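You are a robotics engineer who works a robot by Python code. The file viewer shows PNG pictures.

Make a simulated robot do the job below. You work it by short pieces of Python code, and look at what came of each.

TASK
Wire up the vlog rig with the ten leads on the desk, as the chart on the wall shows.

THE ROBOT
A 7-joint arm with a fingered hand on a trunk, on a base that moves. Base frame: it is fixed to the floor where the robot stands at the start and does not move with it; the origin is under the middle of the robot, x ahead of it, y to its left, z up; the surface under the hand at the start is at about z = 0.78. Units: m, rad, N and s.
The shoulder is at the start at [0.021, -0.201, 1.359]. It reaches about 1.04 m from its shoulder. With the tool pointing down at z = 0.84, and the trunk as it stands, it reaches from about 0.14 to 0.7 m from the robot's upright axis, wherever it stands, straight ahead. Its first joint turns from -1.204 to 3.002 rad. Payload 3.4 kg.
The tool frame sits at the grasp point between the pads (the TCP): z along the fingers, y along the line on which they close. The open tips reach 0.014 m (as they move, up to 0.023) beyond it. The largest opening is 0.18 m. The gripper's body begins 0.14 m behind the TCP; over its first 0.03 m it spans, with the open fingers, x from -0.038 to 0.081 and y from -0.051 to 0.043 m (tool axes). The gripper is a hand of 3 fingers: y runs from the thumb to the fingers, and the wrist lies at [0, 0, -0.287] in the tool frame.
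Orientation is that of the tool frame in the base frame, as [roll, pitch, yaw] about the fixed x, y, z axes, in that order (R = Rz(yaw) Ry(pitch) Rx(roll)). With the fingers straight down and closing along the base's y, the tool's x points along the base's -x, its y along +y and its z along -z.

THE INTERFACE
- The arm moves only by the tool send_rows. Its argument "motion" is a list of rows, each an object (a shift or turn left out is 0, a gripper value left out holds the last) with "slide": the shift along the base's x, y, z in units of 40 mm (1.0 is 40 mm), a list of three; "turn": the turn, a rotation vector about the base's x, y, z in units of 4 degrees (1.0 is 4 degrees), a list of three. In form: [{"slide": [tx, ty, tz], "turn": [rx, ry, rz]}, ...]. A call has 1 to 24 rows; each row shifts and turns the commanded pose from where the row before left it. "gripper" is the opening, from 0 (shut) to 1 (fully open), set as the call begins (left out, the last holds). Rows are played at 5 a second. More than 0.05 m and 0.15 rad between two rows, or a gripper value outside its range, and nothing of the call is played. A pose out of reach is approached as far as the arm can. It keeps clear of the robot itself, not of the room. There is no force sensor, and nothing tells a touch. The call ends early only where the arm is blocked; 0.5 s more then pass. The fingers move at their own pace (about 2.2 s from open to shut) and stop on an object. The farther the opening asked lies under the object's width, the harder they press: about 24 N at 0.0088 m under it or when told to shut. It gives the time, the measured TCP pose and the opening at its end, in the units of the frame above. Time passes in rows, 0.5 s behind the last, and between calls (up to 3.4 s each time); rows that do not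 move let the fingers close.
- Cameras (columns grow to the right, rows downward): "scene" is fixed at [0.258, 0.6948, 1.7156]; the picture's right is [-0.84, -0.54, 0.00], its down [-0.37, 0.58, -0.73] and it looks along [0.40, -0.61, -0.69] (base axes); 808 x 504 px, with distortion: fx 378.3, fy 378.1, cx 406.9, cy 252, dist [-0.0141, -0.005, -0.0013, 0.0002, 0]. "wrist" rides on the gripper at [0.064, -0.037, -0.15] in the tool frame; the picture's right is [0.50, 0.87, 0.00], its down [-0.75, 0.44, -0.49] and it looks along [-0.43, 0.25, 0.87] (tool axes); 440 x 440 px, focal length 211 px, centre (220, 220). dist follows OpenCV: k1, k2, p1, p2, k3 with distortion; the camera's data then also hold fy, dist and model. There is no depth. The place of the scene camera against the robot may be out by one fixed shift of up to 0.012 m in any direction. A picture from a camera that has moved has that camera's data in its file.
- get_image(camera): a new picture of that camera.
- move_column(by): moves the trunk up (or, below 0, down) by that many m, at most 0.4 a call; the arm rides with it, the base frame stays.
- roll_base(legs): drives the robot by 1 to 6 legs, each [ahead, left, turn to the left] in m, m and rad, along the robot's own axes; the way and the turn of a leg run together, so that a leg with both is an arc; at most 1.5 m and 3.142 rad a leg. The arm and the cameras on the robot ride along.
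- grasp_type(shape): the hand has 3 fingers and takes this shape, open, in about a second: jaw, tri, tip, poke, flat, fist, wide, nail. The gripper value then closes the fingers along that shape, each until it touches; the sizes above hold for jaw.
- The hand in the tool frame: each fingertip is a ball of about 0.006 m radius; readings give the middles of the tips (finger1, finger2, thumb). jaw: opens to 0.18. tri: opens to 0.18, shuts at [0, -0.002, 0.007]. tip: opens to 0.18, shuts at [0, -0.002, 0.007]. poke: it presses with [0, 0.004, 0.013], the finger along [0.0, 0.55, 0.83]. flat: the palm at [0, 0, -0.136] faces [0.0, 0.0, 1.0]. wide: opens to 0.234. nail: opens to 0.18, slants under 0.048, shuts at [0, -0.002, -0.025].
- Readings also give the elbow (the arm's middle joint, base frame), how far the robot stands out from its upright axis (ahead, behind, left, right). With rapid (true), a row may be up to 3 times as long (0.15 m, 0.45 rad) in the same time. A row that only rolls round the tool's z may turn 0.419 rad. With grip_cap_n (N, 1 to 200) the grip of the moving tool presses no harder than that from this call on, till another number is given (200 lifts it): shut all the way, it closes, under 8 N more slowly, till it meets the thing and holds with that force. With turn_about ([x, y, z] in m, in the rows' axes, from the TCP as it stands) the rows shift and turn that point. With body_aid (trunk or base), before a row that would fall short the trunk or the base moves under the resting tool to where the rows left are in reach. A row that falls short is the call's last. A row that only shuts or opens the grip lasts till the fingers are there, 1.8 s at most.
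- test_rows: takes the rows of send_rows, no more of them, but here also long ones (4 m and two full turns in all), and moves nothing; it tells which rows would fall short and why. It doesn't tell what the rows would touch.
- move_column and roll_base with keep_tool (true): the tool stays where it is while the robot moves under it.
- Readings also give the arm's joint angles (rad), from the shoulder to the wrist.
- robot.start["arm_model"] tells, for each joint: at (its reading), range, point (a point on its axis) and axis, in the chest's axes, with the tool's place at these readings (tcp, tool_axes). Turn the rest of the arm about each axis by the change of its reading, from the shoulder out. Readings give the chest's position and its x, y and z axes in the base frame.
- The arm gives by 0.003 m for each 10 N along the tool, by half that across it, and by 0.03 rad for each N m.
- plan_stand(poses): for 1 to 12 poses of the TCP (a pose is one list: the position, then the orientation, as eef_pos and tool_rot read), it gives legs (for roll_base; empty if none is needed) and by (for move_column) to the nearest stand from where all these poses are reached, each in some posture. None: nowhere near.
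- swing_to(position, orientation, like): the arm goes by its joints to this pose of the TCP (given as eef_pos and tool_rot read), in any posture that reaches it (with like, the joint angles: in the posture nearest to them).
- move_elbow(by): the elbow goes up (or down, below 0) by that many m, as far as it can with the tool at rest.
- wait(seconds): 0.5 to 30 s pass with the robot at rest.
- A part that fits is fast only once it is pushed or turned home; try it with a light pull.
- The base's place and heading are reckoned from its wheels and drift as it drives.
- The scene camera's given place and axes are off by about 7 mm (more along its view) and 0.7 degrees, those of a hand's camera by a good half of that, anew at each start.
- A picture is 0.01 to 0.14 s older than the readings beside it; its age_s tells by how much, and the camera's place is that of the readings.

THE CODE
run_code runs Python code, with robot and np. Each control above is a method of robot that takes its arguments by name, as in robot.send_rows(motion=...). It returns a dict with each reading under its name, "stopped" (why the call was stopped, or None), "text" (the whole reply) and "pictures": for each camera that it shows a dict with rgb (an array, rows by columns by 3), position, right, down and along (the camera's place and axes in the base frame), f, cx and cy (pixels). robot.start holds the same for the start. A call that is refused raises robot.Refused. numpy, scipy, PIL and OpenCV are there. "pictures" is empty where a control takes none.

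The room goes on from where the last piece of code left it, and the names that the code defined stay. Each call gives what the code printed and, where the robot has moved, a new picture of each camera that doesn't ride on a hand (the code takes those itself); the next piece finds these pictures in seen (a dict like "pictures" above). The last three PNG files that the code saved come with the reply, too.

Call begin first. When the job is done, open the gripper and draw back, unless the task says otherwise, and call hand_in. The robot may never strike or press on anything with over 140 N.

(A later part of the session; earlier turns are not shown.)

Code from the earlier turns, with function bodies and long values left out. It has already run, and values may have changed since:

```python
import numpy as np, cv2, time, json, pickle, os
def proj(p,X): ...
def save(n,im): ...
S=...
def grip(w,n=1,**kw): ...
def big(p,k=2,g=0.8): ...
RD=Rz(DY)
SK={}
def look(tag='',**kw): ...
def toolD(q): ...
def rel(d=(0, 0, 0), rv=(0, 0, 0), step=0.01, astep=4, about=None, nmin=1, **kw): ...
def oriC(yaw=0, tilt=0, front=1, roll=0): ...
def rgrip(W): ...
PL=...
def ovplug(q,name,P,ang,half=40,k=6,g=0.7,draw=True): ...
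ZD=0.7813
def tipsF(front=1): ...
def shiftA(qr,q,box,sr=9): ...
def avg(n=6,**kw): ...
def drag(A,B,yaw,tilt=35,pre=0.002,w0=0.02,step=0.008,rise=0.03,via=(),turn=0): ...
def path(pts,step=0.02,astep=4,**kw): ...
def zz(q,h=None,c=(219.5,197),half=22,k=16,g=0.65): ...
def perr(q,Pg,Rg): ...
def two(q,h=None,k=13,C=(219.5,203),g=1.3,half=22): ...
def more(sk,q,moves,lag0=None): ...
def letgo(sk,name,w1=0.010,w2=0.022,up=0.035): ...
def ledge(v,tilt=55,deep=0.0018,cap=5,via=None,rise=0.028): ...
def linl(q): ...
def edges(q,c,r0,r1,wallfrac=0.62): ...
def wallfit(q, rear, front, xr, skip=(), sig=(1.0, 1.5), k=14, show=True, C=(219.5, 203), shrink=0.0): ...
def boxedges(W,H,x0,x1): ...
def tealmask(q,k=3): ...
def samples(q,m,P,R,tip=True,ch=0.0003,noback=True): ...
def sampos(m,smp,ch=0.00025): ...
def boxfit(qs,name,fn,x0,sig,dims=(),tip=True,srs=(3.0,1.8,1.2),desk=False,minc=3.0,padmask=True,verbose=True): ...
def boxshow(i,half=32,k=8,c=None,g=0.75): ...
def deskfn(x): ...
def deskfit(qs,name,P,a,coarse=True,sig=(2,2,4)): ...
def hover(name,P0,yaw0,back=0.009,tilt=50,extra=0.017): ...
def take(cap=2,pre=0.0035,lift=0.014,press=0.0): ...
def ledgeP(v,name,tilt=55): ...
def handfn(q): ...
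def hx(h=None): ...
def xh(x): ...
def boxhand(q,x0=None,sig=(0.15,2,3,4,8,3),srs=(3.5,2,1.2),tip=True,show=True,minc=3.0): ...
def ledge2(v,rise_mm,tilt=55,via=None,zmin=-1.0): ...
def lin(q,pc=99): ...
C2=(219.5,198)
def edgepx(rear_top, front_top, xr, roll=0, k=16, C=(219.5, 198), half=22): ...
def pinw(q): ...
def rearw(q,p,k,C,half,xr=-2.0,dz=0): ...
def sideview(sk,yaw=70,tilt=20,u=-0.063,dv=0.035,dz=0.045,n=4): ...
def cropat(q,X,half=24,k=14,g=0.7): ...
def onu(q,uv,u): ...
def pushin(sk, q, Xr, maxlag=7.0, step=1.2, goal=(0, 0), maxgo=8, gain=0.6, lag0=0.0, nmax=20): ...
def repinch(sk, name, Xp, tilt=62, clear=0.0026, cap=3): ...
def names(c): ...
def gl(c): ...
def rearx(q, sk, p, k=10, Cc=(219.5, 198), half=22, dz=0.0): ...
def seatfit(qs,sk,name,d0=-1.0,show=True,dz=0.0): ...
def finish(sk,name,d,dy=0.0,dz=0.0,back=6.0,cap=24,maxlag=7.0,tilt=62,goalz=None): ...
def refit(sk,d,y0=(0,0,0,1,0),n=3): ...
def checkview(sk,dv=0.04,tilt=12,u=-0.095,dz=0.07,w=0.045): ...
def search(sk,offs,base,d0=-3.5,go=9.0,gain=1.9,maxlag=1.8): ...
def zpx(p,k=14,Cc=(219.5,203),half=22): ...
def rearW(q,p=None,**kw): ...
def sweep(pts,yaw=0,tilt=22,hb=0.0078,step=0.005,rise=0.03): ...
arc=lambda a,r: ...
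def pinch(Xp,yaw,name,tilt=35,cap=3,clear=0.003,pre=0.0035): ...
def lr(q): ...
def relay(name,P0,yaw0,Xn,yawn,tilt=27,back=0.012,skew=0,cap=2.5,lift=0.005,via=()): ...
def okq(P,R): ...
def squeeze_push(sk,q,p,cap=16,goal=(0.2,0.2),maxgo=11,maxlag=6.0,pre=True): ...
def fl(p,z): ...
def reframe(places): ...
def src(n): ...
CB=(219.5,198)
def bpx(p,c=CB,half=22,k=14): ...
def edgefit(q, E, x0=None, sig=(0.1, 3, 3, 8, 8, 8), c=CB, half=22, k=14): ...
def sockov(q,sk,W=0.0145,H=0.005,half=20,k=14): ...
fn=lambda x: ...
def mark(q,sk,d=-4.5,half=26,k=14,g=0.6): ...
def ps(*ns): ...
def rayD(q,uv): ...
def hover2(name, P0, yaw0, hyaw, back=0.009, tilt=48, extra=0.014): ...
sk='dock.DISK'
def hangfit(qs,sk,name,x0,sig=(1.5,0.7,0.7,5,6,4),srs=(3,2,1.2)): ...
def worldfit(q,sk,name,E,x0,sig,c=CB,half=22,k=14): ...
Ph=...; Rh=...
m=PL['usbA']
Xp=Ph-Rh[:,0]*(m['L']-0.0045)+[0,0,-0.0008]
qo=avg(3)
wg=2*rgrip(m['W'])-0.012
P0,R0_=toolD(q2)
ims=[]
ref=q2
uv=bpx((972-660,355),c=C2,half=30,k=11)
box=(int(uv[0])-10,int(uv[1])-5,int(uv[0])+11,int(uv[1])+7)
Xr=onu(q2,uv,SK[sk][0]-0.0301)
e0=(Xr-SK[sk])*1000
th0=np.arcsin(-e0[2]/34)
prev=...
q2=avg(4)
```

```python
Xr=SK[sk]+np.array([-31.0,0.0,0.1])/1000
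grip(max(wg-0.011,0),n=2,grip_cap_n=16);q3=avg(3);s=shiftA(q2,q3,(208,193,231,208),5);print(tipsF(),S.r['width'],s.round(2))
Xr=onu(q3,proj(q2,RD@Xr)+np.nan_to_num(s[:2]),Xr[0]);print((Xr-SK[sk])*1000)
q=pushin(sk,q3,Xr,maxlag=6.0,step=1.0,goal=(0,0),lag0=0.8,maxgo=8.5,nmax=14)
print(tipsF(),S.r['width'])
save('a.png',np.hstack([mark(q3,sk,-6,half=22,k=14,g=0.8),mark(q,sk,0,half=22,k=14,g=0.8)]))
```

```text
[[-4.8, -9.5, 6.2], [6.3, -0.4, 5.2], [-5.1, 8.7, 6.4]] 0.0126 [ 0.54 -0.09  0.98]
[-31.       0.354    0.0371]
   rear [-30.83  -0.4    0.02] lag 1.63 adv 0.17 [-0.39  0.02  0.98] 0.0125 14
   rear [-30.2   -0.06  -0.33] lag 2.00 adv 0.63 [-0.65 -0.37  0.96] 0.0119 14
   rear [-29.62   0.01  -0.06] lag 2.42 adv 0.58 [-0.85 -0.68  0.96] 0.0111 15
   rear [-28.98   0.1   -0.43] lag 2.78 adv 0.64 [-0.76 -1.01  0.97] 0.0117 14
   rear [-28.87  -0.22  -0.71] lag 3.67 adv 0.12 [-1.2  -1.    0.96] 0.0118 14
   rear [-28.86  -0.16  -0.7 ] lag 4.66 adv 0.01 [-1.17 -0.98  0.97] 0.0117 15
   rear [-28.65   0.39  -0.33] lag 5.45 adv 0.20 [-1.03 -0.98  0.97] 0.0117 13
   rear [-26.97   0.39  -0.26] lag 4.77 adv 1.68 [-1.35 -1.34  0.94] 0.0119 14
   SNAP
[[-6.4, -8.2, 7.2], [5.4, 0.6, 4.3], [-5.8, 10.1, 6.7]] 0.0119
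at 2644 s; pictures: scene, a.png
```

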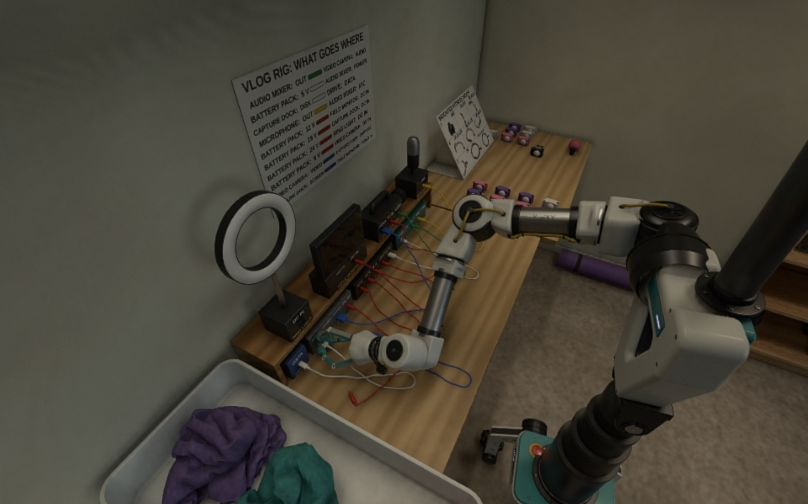

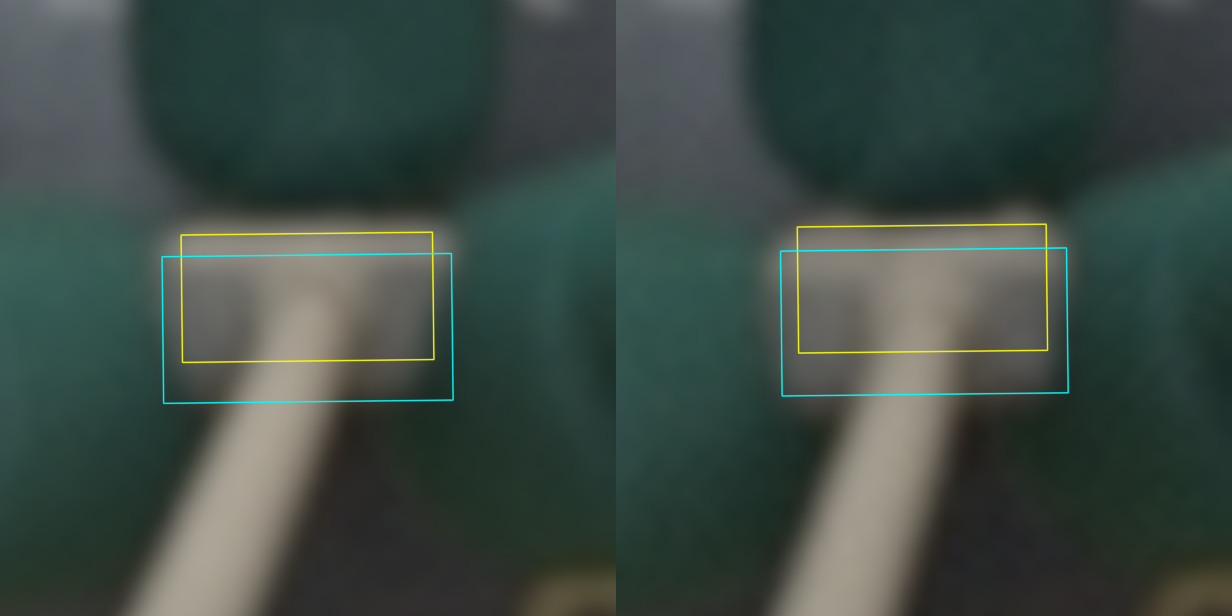

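```python
q4=q
q=pushin(sk,q4,S.Xr,maxlag=7.0,step=1.0,goal=(0,0),lag0=S.lag,maxgo=6,nmax=8)
print(tipsF(),S.r['width'])
save('a.png',np.hstack([mark(q4,sk,-4,half=22,k=14,g=0.8),mark(q,sk,0,half=22,k=14,g=0.8)]))
```

```text
rear [-26.77  -0.12  -0.18] lag 5.57 adv 0.20 [-0.11 -0.02  0.99] 0.0118 14
   rear [-26.78  -0.08  -0.01] lag 6.58 adv -0.01 [-0.06 -0.09  0.99] 0.0119 13
   rear [-25.95  -0.12  -0.33] lag 6.75 adv 0.83 [-0.05 -0.53  0.96] 0.0119 14
   rear [-23.32  -0.64  -0.59] lag 5.12 adv 2.63 [-0.36 -1.13  0.97] 0.0118 14
   SNAP
[[-7.2, -9.7, 6.8], [4.8, 1.1, 4.7], [-5.8, 10.1, 6.7]] 0.0118
at 2646 s; pictures: scene, a.png
```

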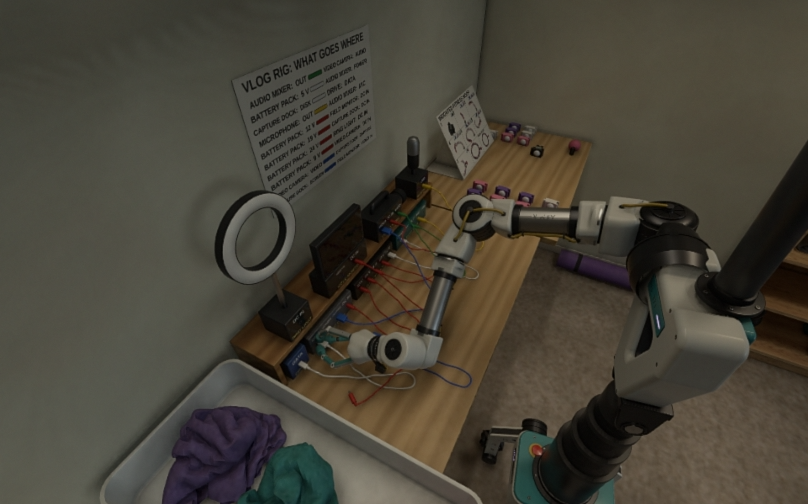

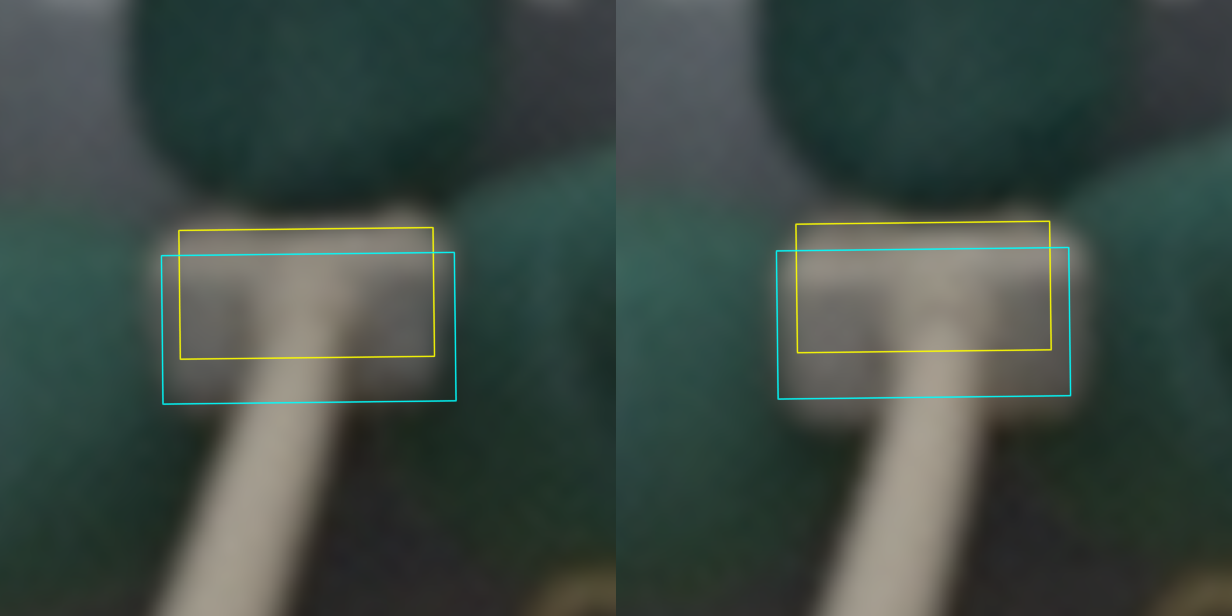

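```python
rel([-(S.lag-0.5)/1000,0,0]);S.lag=0.5
grip(m['W']+0.004,n=3,grip_cap_n=5);qa=avg(4)
save('a.png',np.hstack([mark(qa,sk,-4,half=22,k=14,g=0.8),mark(qa,sk,0,half=22,k=14,g=0.8)]));print(tipsF(),(toolD(qa)[0]-SK[sk])*1000)
```

```text
[[-8.3, -13.9, 6.9], [16.0, 0.1, 6.8], [-7.7, 13.5, 7.4]] [-20.9925  -0.5069   7.7712]
at 2648 s; pictures: scene, a.png
```

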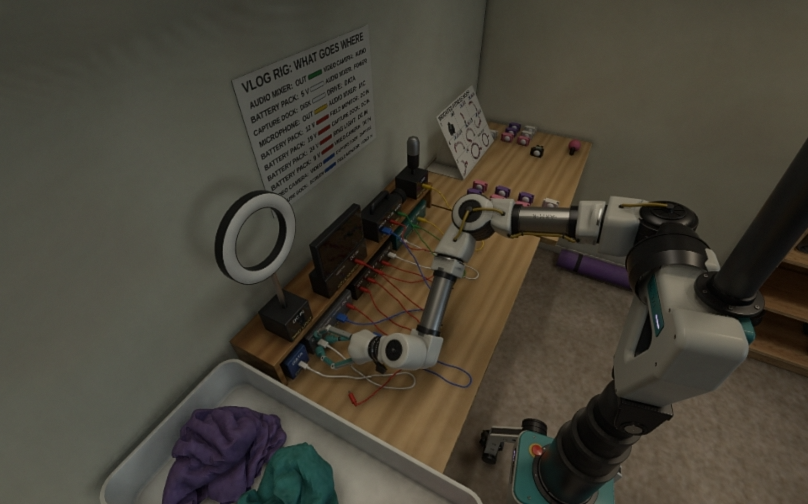

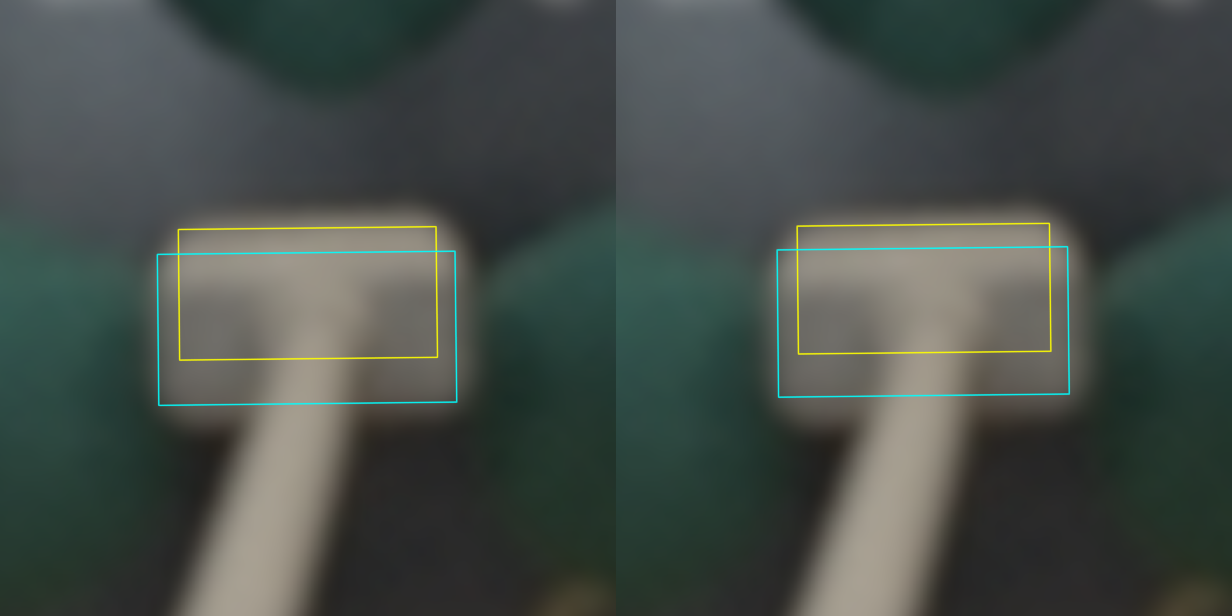

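```python
rel([-0.003,0,0]);grip(m['W']+0.008,n=2);rel([-0.008,0,0],step=0.004)
grip(m['W']+0.014,n=2);rel([-0.012,0,0.006],step=0.006);rel([-0.012,0,0.035],step=0.012)
qk=checkview(sk,dv=-0.035)
y=seatfit([qk],sk,'usbA',d0=-3)
save('a.png',np.hstack([mark(qk,sk,0,half=30,k=12,g=0.9),cv2.resize(np.ascontiguousarray(big(qk,2)[::-1,::-1]),(720,720))]))
```

```text
boxfit [-4.64 -0.1  -1.6   6.76] {} sd [0.24 0.15 0.67 1.17] n 83 med 0.80
at 2656 s; pictures: scene, b.png, a.png
```

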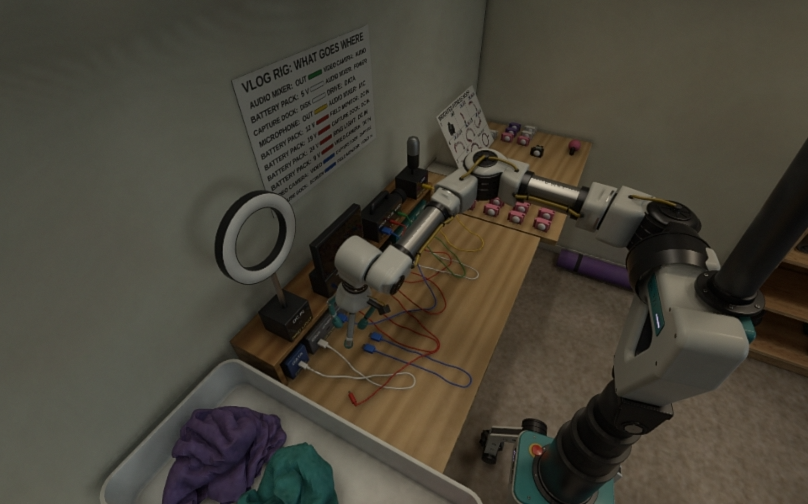

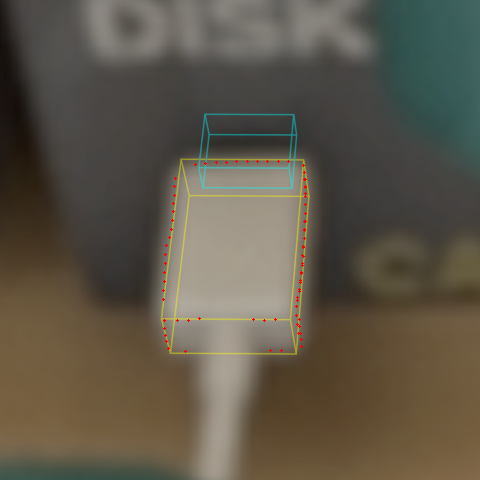

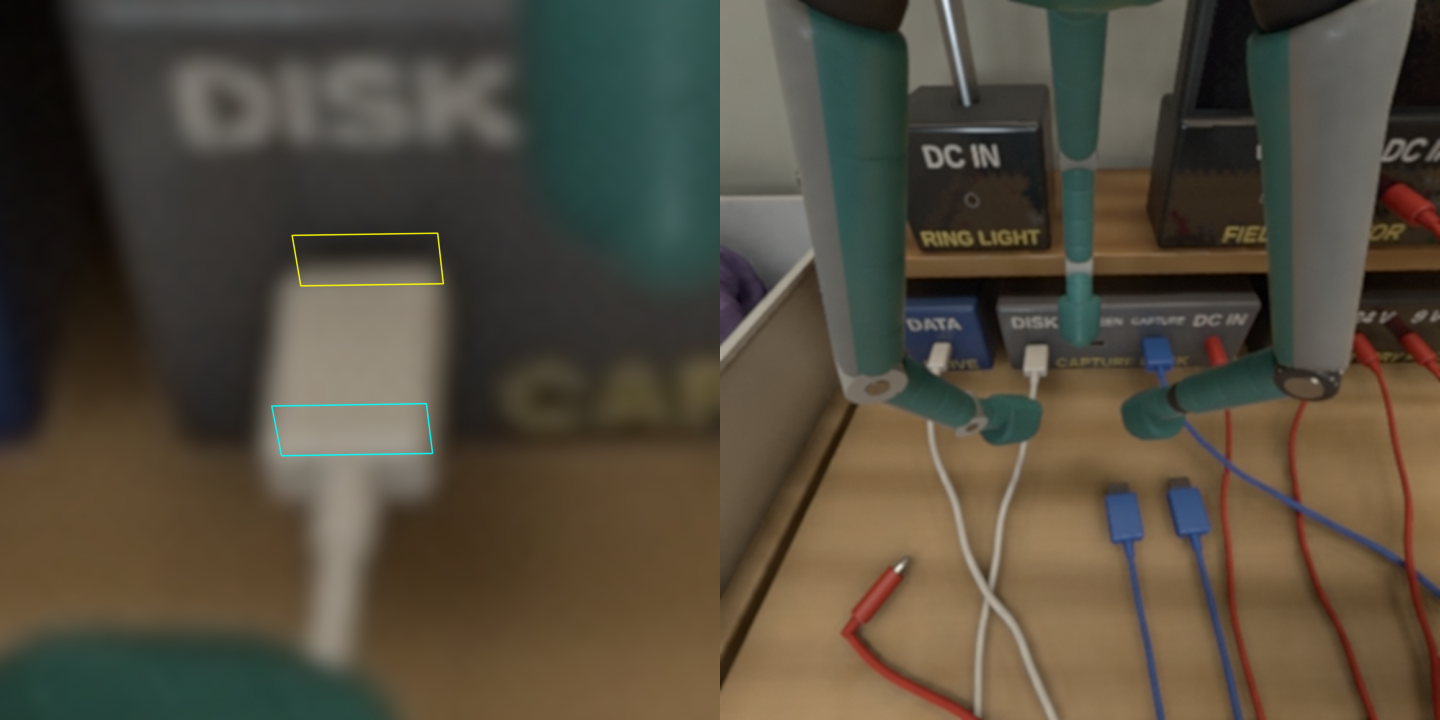

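```python
y=finish(sk,'usbA',-4.6,dy=0.4,dz=-0.3,back=5.0)
save('b.png',mark(S.q2,sk,-4.6,half=22,k=14,g=0.8))
```

```text
at (array([-0.14, -0.09, -0.33]), array([-0.17, -0.14, -0.09])) [[-9.4, -17.1, 7.9], [19.8, -0.3, 7.7], [-9.2, 17.2, 7.9]]
  [-0.08  0.06 -0.37] [[-6.7, -12.5, 7.3], [2.8, -0.8, 3.5], [-6.3, 11.5, 5.1]] 0.0158
 boxfit [ 0.32  1.31 -2.12  1.93  0.13] {} sd [0.23 0.11 0.62 0.43 0.97] n 65 med 0.55
  rear [-29.57   1.25   0.47]
at 2666 s; pictures: scene, a.png, b.png
```

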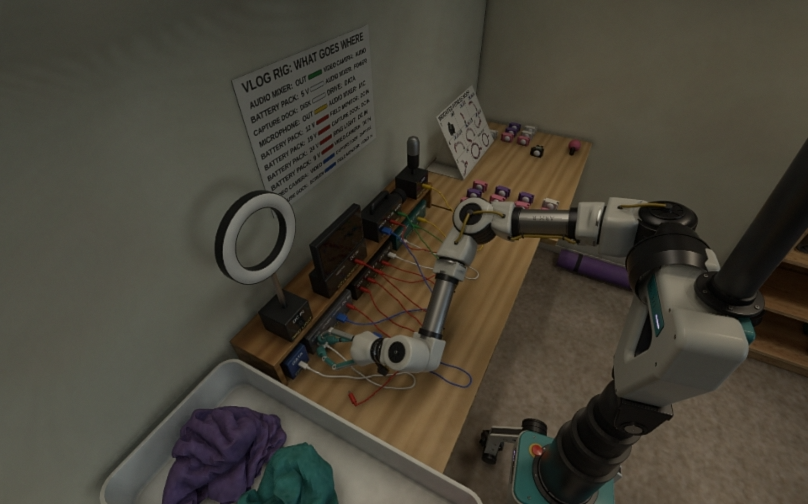

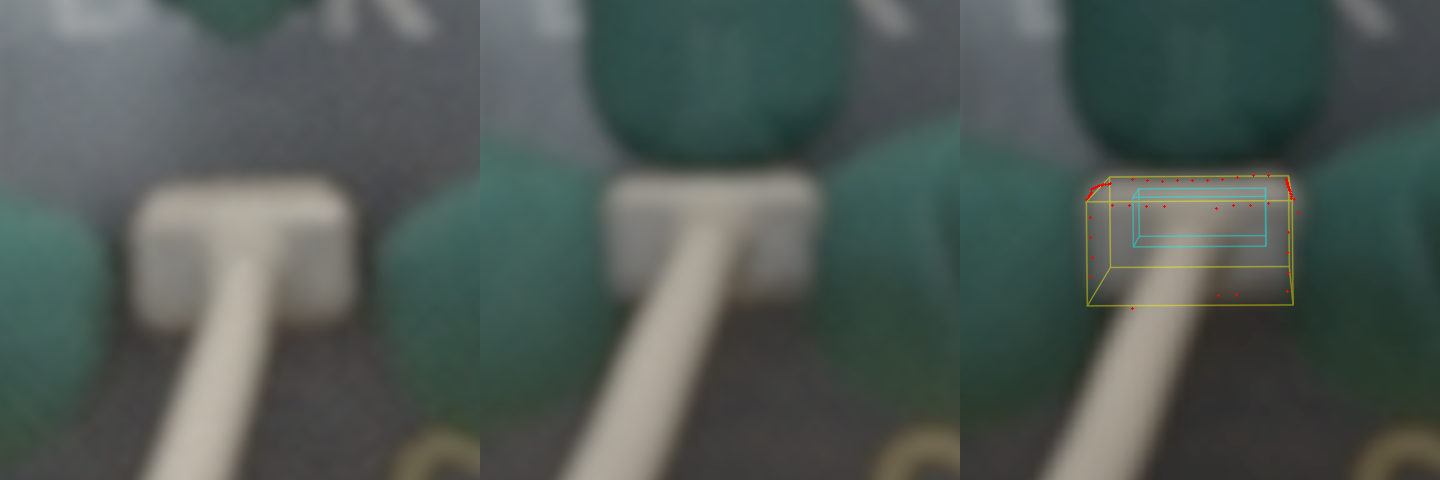

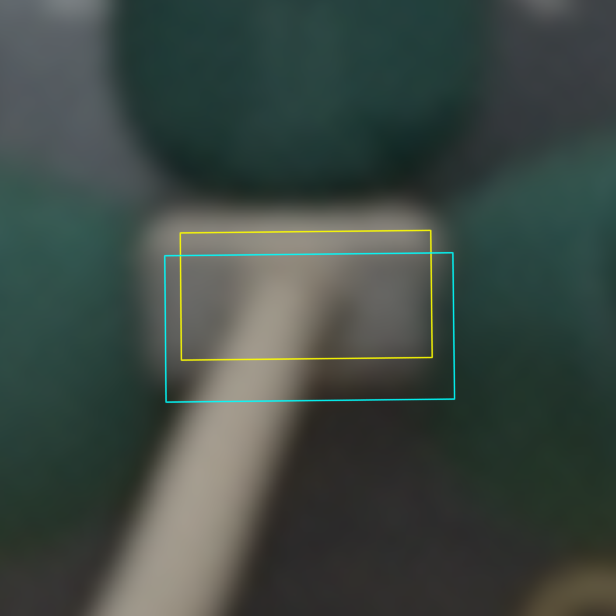

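```python
q2=S.q2;Xr=SK[sk]+np.array([-29.6,1.15,0.7])/1000
q=pushin(sk,q2,Xr,maxlag=7.0,step=1.1,goal=(0.2,0.8),lag0=0.0,maxgo=8,nmax=14)
print(tipsF(),S.r['width'])
save('a.png',np.hstack([mark(q2,sk,-4.6,half=22,k=14,g=0.8),mark(q,sk,0,half=22,k=14,g=0.8)]))
```

```text
rear [-29.32   0.18  -0.02] lag 0.82 adv 0.28 [-0.87 -0.94  0.97] 0.0149 14
   rear [-29.08  -0.31   0.05] lag 1.68 adv 0.24 [-1.33 -1.24  0.94] 0.0155 15
   rear [-28.77  -0.39   0.11] lag 2.47 adv 0.31 [-1.47 -1.38  0.92] 0.0158 15
   rear [-28.35  -0.24   0.3 ] lag 3.15 adv 0.42 [-1.78 -1.52  0.9 ] 0.0159 16
   rear [-27.87   0.23   0.36] lag 3.77 adv 0.48 [-1.95 -1.82  0.95] 0.0155 16
   rear [-26.91   0.89   0.45] lag 3.91 adv 0.96 [-1.83 -1.83  0.96] 0.0168 14
   rear [-26.93   0.87   0.48] lag 5.03 adv -0.03 [-1.86 -1.8   0.96] 0.0168 14
   rear [-26.52   0.69   0.59] lag 5.72 adv 0.41 [-1.95 -1.78  0.95] 0.0169 13
   rear [-26.23   0.43   0.62] lag 6.53 adv 0.29 [-2.12 -1.91  0.96] 0.017 13
   rear [-25.7    0.4    0.63] lag 7.10 adv 0.53 [-2.22 -2.02  0.97] 0.0167 13
[[-8.1, -11.5, 6.0], [0.4, -0.3, 3.0], [-6.9, 11.8, 6.4]] 0.0167
at 2673 s; pictures: scene, a.png
```

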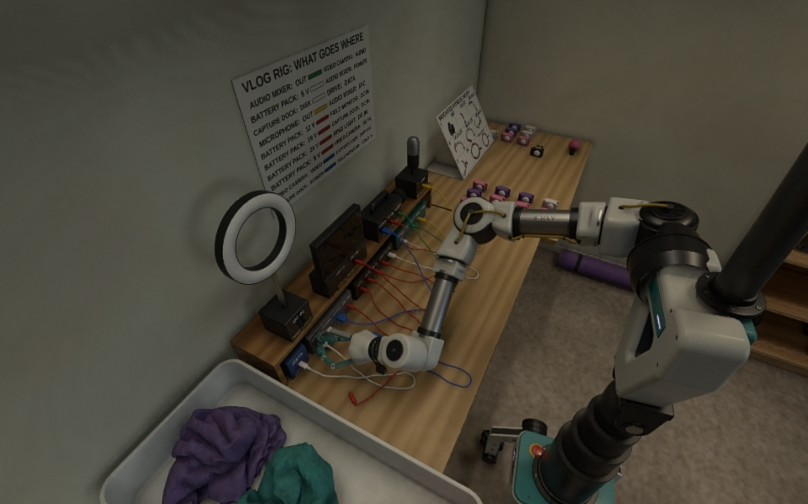

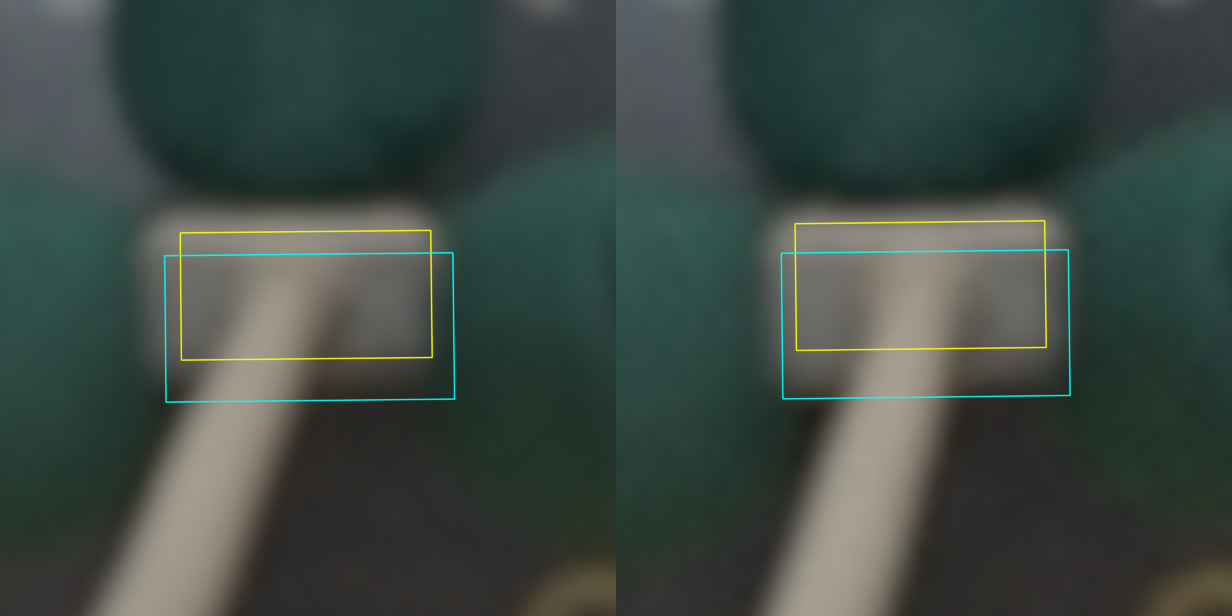

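```python
P0=toolD(q)[0];ref=q;uv=proj(q,RD@S.Xr);box=(int(uv[0])-11,int(uv[1])-4,int(uv[0])+12,int(uv[1])+9);cmd=S.lag;pu=0
for d in [(0,0,0.0012),(0,-0.001,-0.0012),(0,0.001,-0.0012),(0,0.001,0.0012),(0.0009,-0.001,0),(0.0009,0,0)]:
    rel(list(d));cmd+=d[0]*1000;q=look();P=toolD(q)[0];s=shiftA(ref,q,box,5);X=onu(q,uv+np.nan_to_num(s[:2]),S.Xr[0]+(P-P0)[0]);adv=(P-P0)[0]*1000
    print(d,((X-SK[sk])*1000).round(2),'lag %.2f adv %.2f'%(cmd-adv,adv-pu),s.round(2),S.r['width']);
    if adv-pu>1.6: print('SNAP');break
    pu=adv
S.lag=cmd-adv;S.Xr=X;print(tipsF())
save('a.png',np.hstack([mark(ref,sk,0,half=22,k=14,g=0.8),mark(q,sk,0,half=22,k=14,g=0.8)]))
```

```text
(0, 0, 0.0012) [-25.54   0.62   0.98] lag 6.94 adv 0.16 [ 0.02 -0.27  0.99] 0.0167
(0, -0.001, -0.0012) [-24.04  -0.32   0.27] lag 5.44 adv 1.49 [-0.24 -0.28  0.98] 0.0166
(0, 0.001, -0.0012) [-22.34  -0.55  -0.15] lag 3.74 adv 1.70 [-0.41 -0.21  0.96] 0.0167
SNAP
[[-8.1, -11.5, 6.0], [1.9, 0.5, 3.5], [-6.9, 11.8, 6.4]]
at 2676 s; pictures: scene, a.png
```

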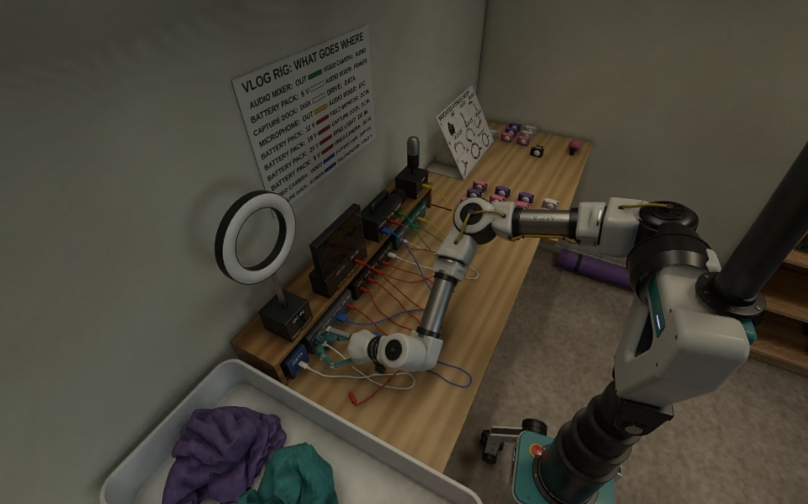

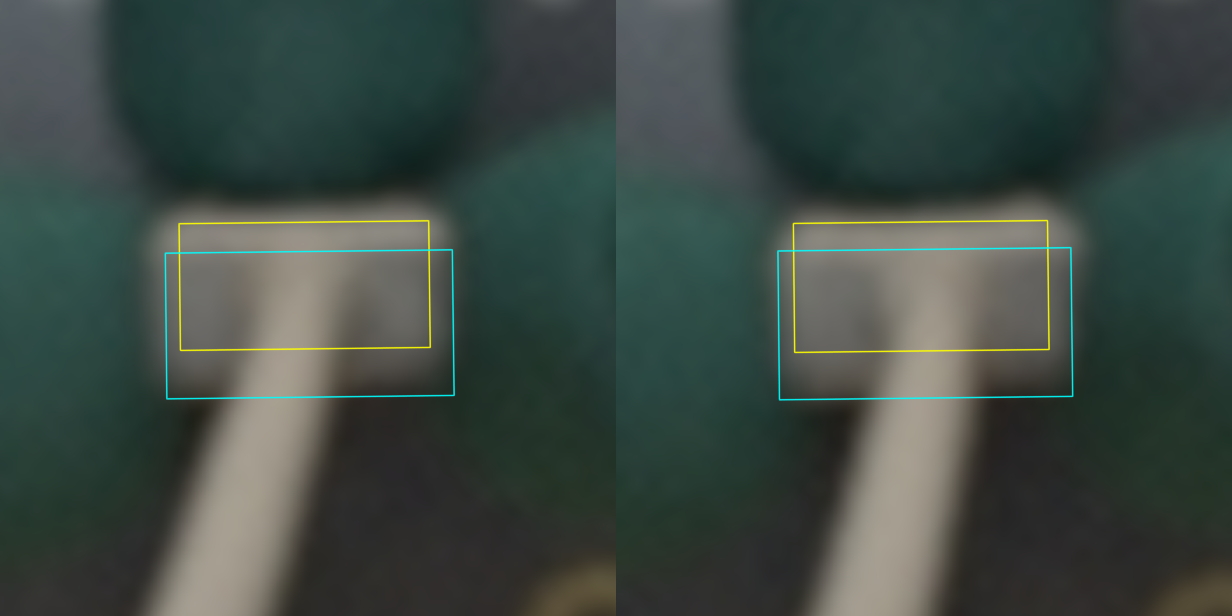

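```python
q=pushin(sk,q,S.Xr,maxlag=6.0,step=1.0,goal=(-0.3,0.0),lag0=S.lag,maxgo=4,nmax=5)
letgo(sk,'usbA',w1=0.008,w2=0.014)
qk=checkview(sk,dv=-0.035)
y=seatfit([qk],sk,'usbA',d0=-1)
save('a.png',np.hstack([mark(qk,sk,0,half=30,k=12,g=0.9),cv2.resize(np.ascontiguousarray(big(qk,2)[::-1,::-1]),(720,720))]))
```

```text
rear [-22.15  -0.49  -0.41] lag 4.55 adv 0.19 [0.   0.04 0.99] 0.0167 13
   rear [-21.87  -0.49  -0.63] lag 5.27 adv 0.28 [-0.13 -0.11  0.99] 0.0166 13
   rear [-21.79  -0.42  -0.49] lag 6.19 adv 0.08 [-0.02 -0.1   0.99] 0.0173 14
 boxfit [0.18 0.02 2.3  2.99] {} sd [0.25 0.15 0.67 1.25] n 83 med 0.85
at 2688 s; pictures: scene, b.png, a.png
```

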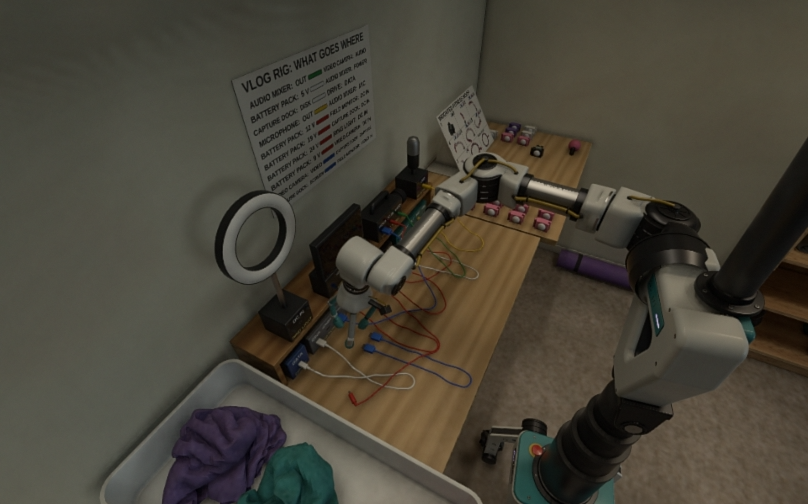

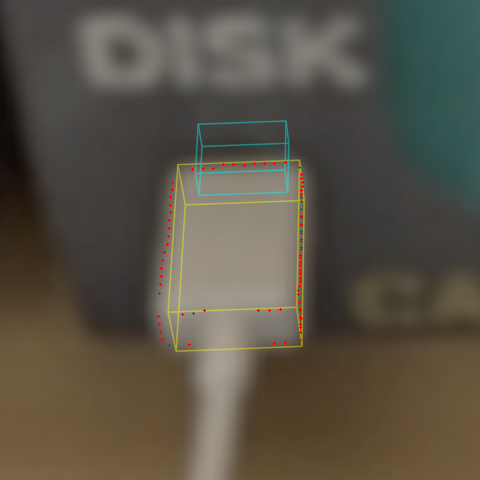

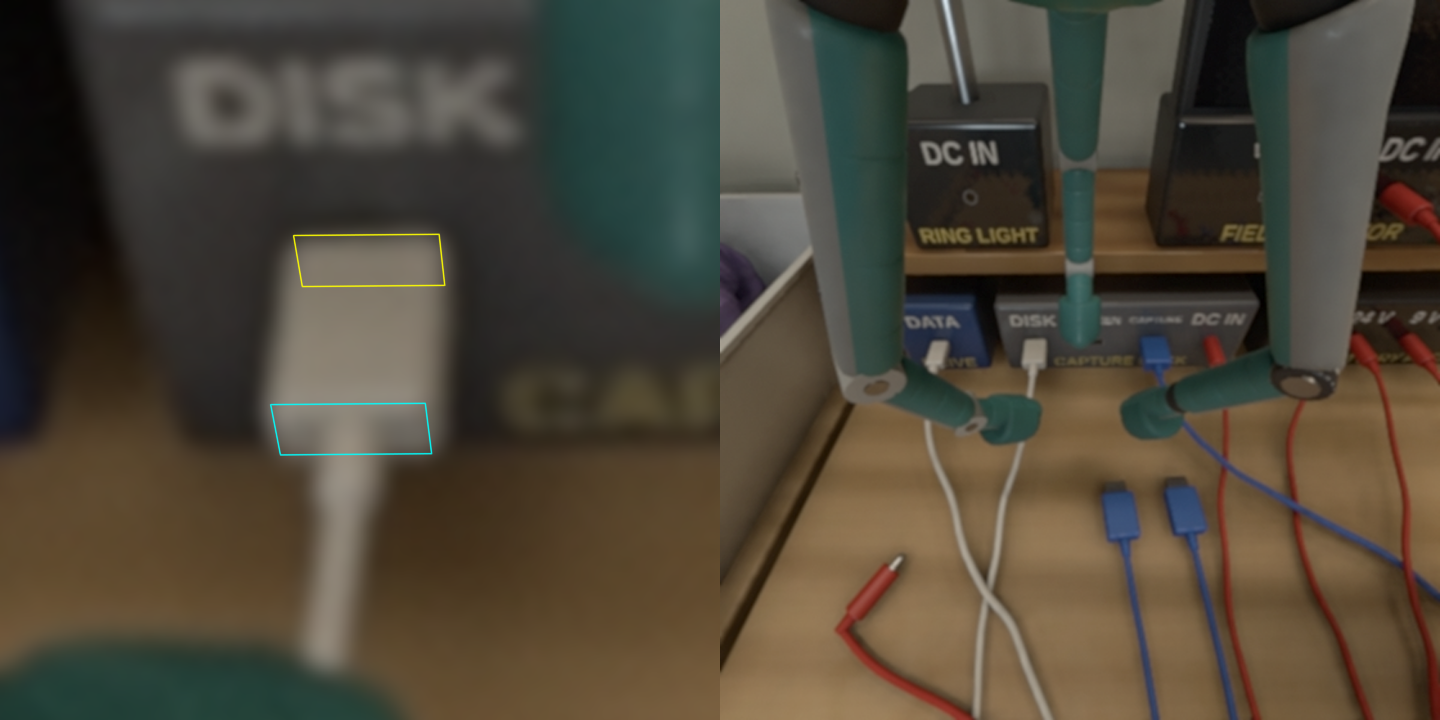

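```python
S.name='blue'
P,a=deskfit([qk],'blue',np.array([0.727,0.204,ZD+0.0057]),np.array([3,0,0.]));print(P,a)
q1,q2=hover('blue',P[:2],a[0],back=0.006,tilt=48,extra=0.013)
```

```text
[0.7231 0.2028 0.787 ] [3.9704 0.     0.    ]
 plug [723.  203.1 787. ] [4.7 0.  0. ]
at 2691 s; pictures: scene, a.png
```

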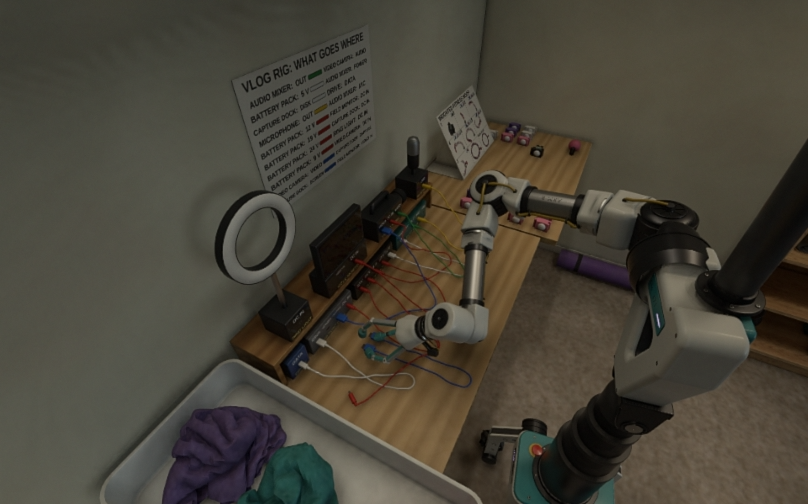

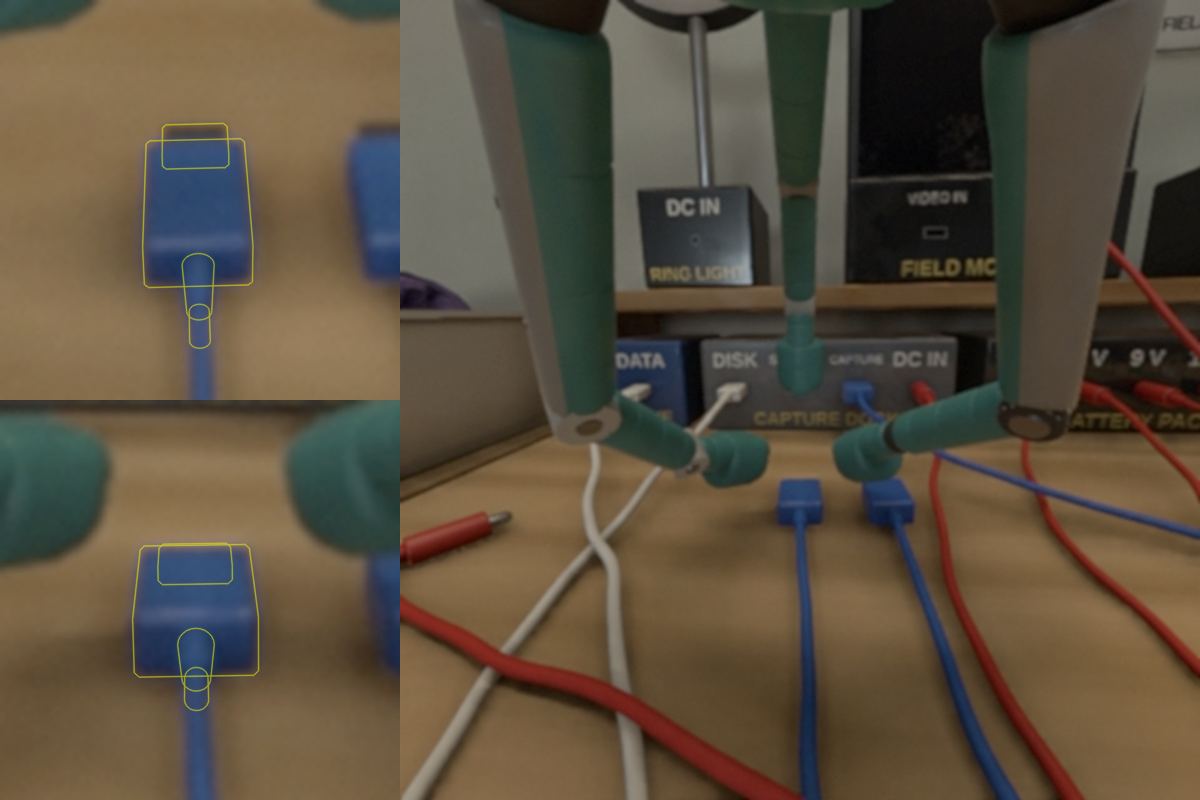

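```python
rel([-0.02,0,0.02]);grip(0.02,n=1)
r=drag((0.655,0.1985),(0.627,0.1975),0,step=0.004)
q1,q2=hover('blue',(0.696,0.202),4,back=0.006,tilt=48,extra=0.013)
```

```text
pressed [-0.5  0.2  1. ] [[-1.5, -6.0, 8.5], [5.4, -1.1, 6.9], [-1.2, 3.0, 6.8]]
 end z 0.4
 plug [696.3 201.4 787. ] [2.4 0.  0. ]
at 2707 s; pictures: scene, a.png
```

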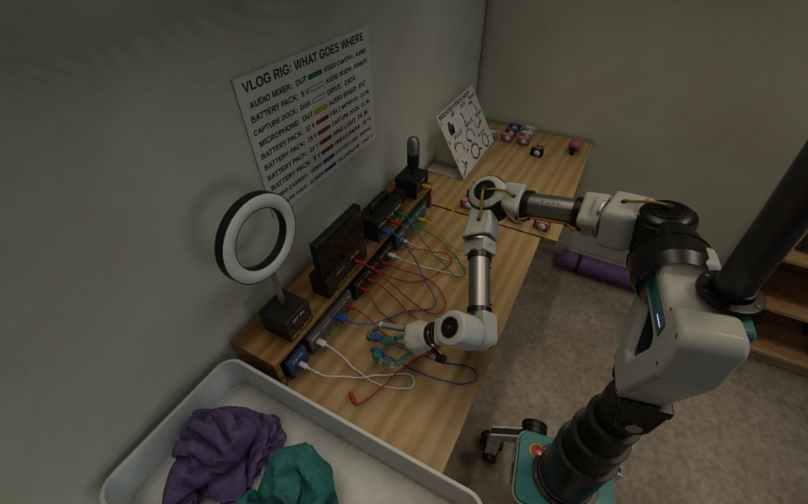

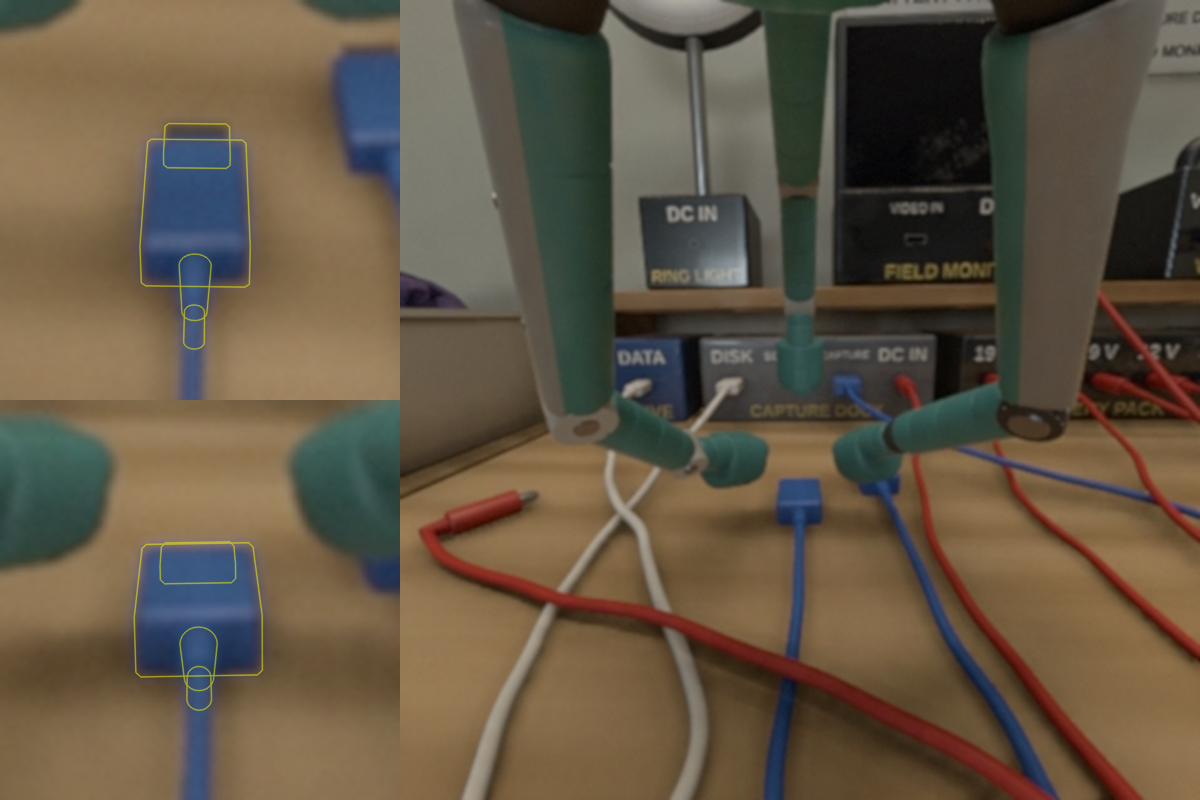

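```python
qd=take(cap=3,pre=0.004,cap2=8,lift=0.012)
hb=S.h;sk='dock.SCREEN';S.ang=(0,0,0);R=oriC(0,48,1)
path([(np.array([0.70,0.205,0.83]),R),(np.array([0.785,0.215,0.838]),R),(np.array([0.775,0.215,0.838]),R)],step=0.012)
qw=avg(8);print(tipsF(),S.r['width'])
save('a.png',np.hstack([zz(qw,None,c=CB,k=14,half=22,g=0.6),cv2.resize(np.ascontiguousarray(big(qw,2)[::-1,::-1]),(616,616))]))
```

```text
shut [ 0.3  0.3 -1.8] 0.0233 [[-7.9, -15.8, 6.7], [11.5, -0.2, 5.0], [-8.7, 14.0, 5.4]]
 firm [ 0.1  0.5 -2.3] 0.0204 [[-7.5, -14.8, 7.1], [3.4, -0.6, 4.6], [-7.3, 12.6, 5.9]]
 lifted [0.2 0.6 8.6] 0.0197 [[-9.6, -15.4, 7.6], [8.4, -0.3, 4.5], [-8.3, 14.2, 6.8]]
 on desk tip [ 27.18   0.05 -10.9 ] rear [ -7.72   0.13 -11.04] ang [-0.13  0.23 -0.02] [-0.6  0.5  0. ]
 shift [-2.35 -1.97  0.92]
[[-7.5, -15.6, 7.1], [8.2, -0.7, 5.1], [-8.0, 13.7, 7.2]] 0.0191
at 2718 s; pictures: scene, b.png, a.png
```

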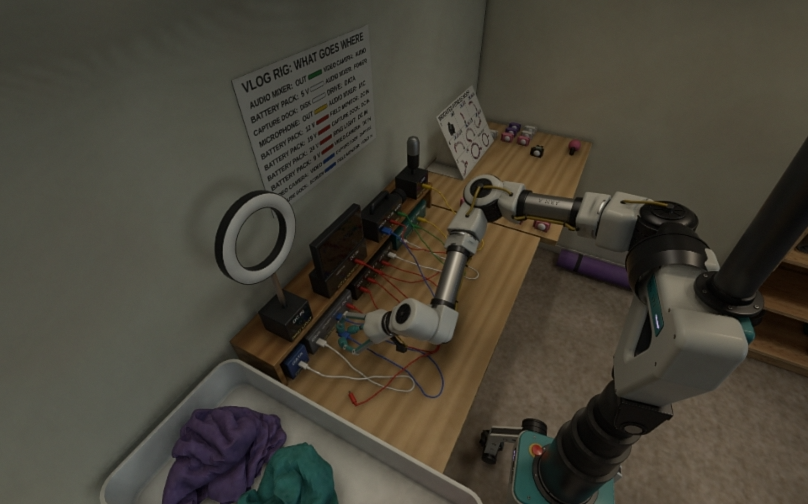

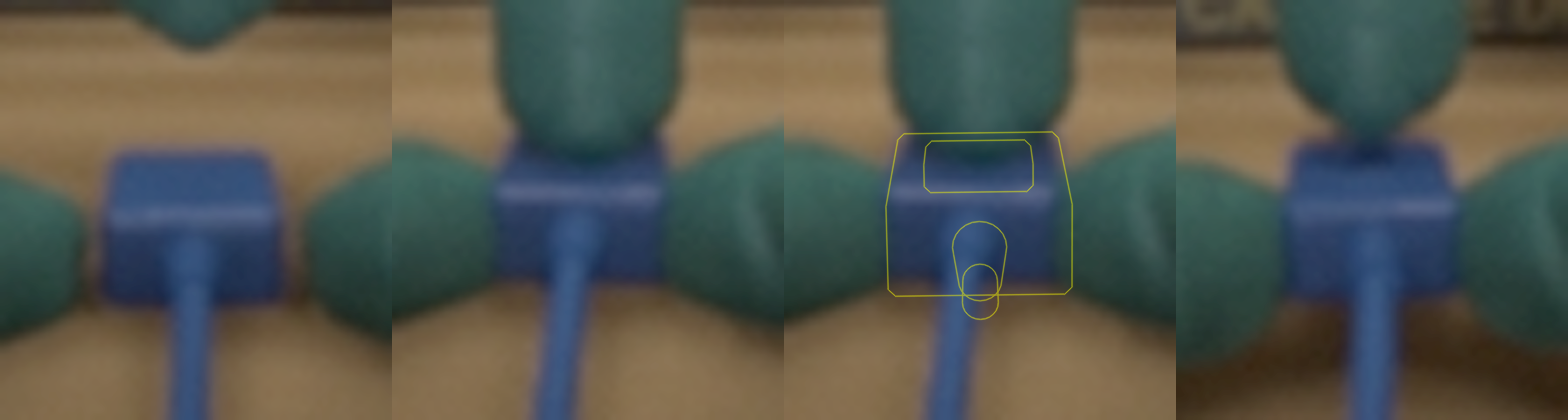

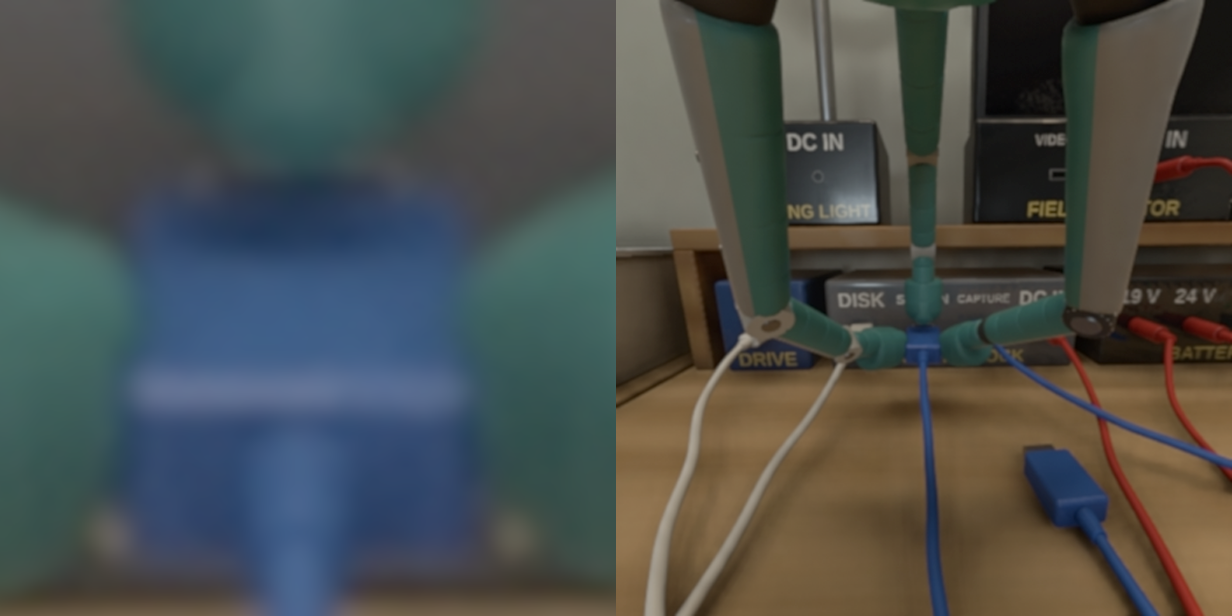

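```python
R=oriC(0,48,1)
path([(np.array([0.768,0.213,0.812]),R)],step=0.012)
rel([0,0,-0.008],step=0.003);qa=look()
grip(PL['blue']['W']+0.012,n=3,grip_cap_n=4);rel([0,0,0.018]);q2=avg(3)
P,a=deskfit([q2],'blue',np.array([0.787,0.213,ZD+0.0057]),np.array([0,0,0.]));print(P,a)
save('a.png',np.hstack([zz(qa,None,c=CB,k=10,half=28),ovplug(q2,'blue',P,a,28,10)[::-1,::-1]]))
```

```text
[0.7867 0.2123 0.787 ] [-0.1966  0.      0.    ]
at 2722 s; pictures: scene, a.png
```

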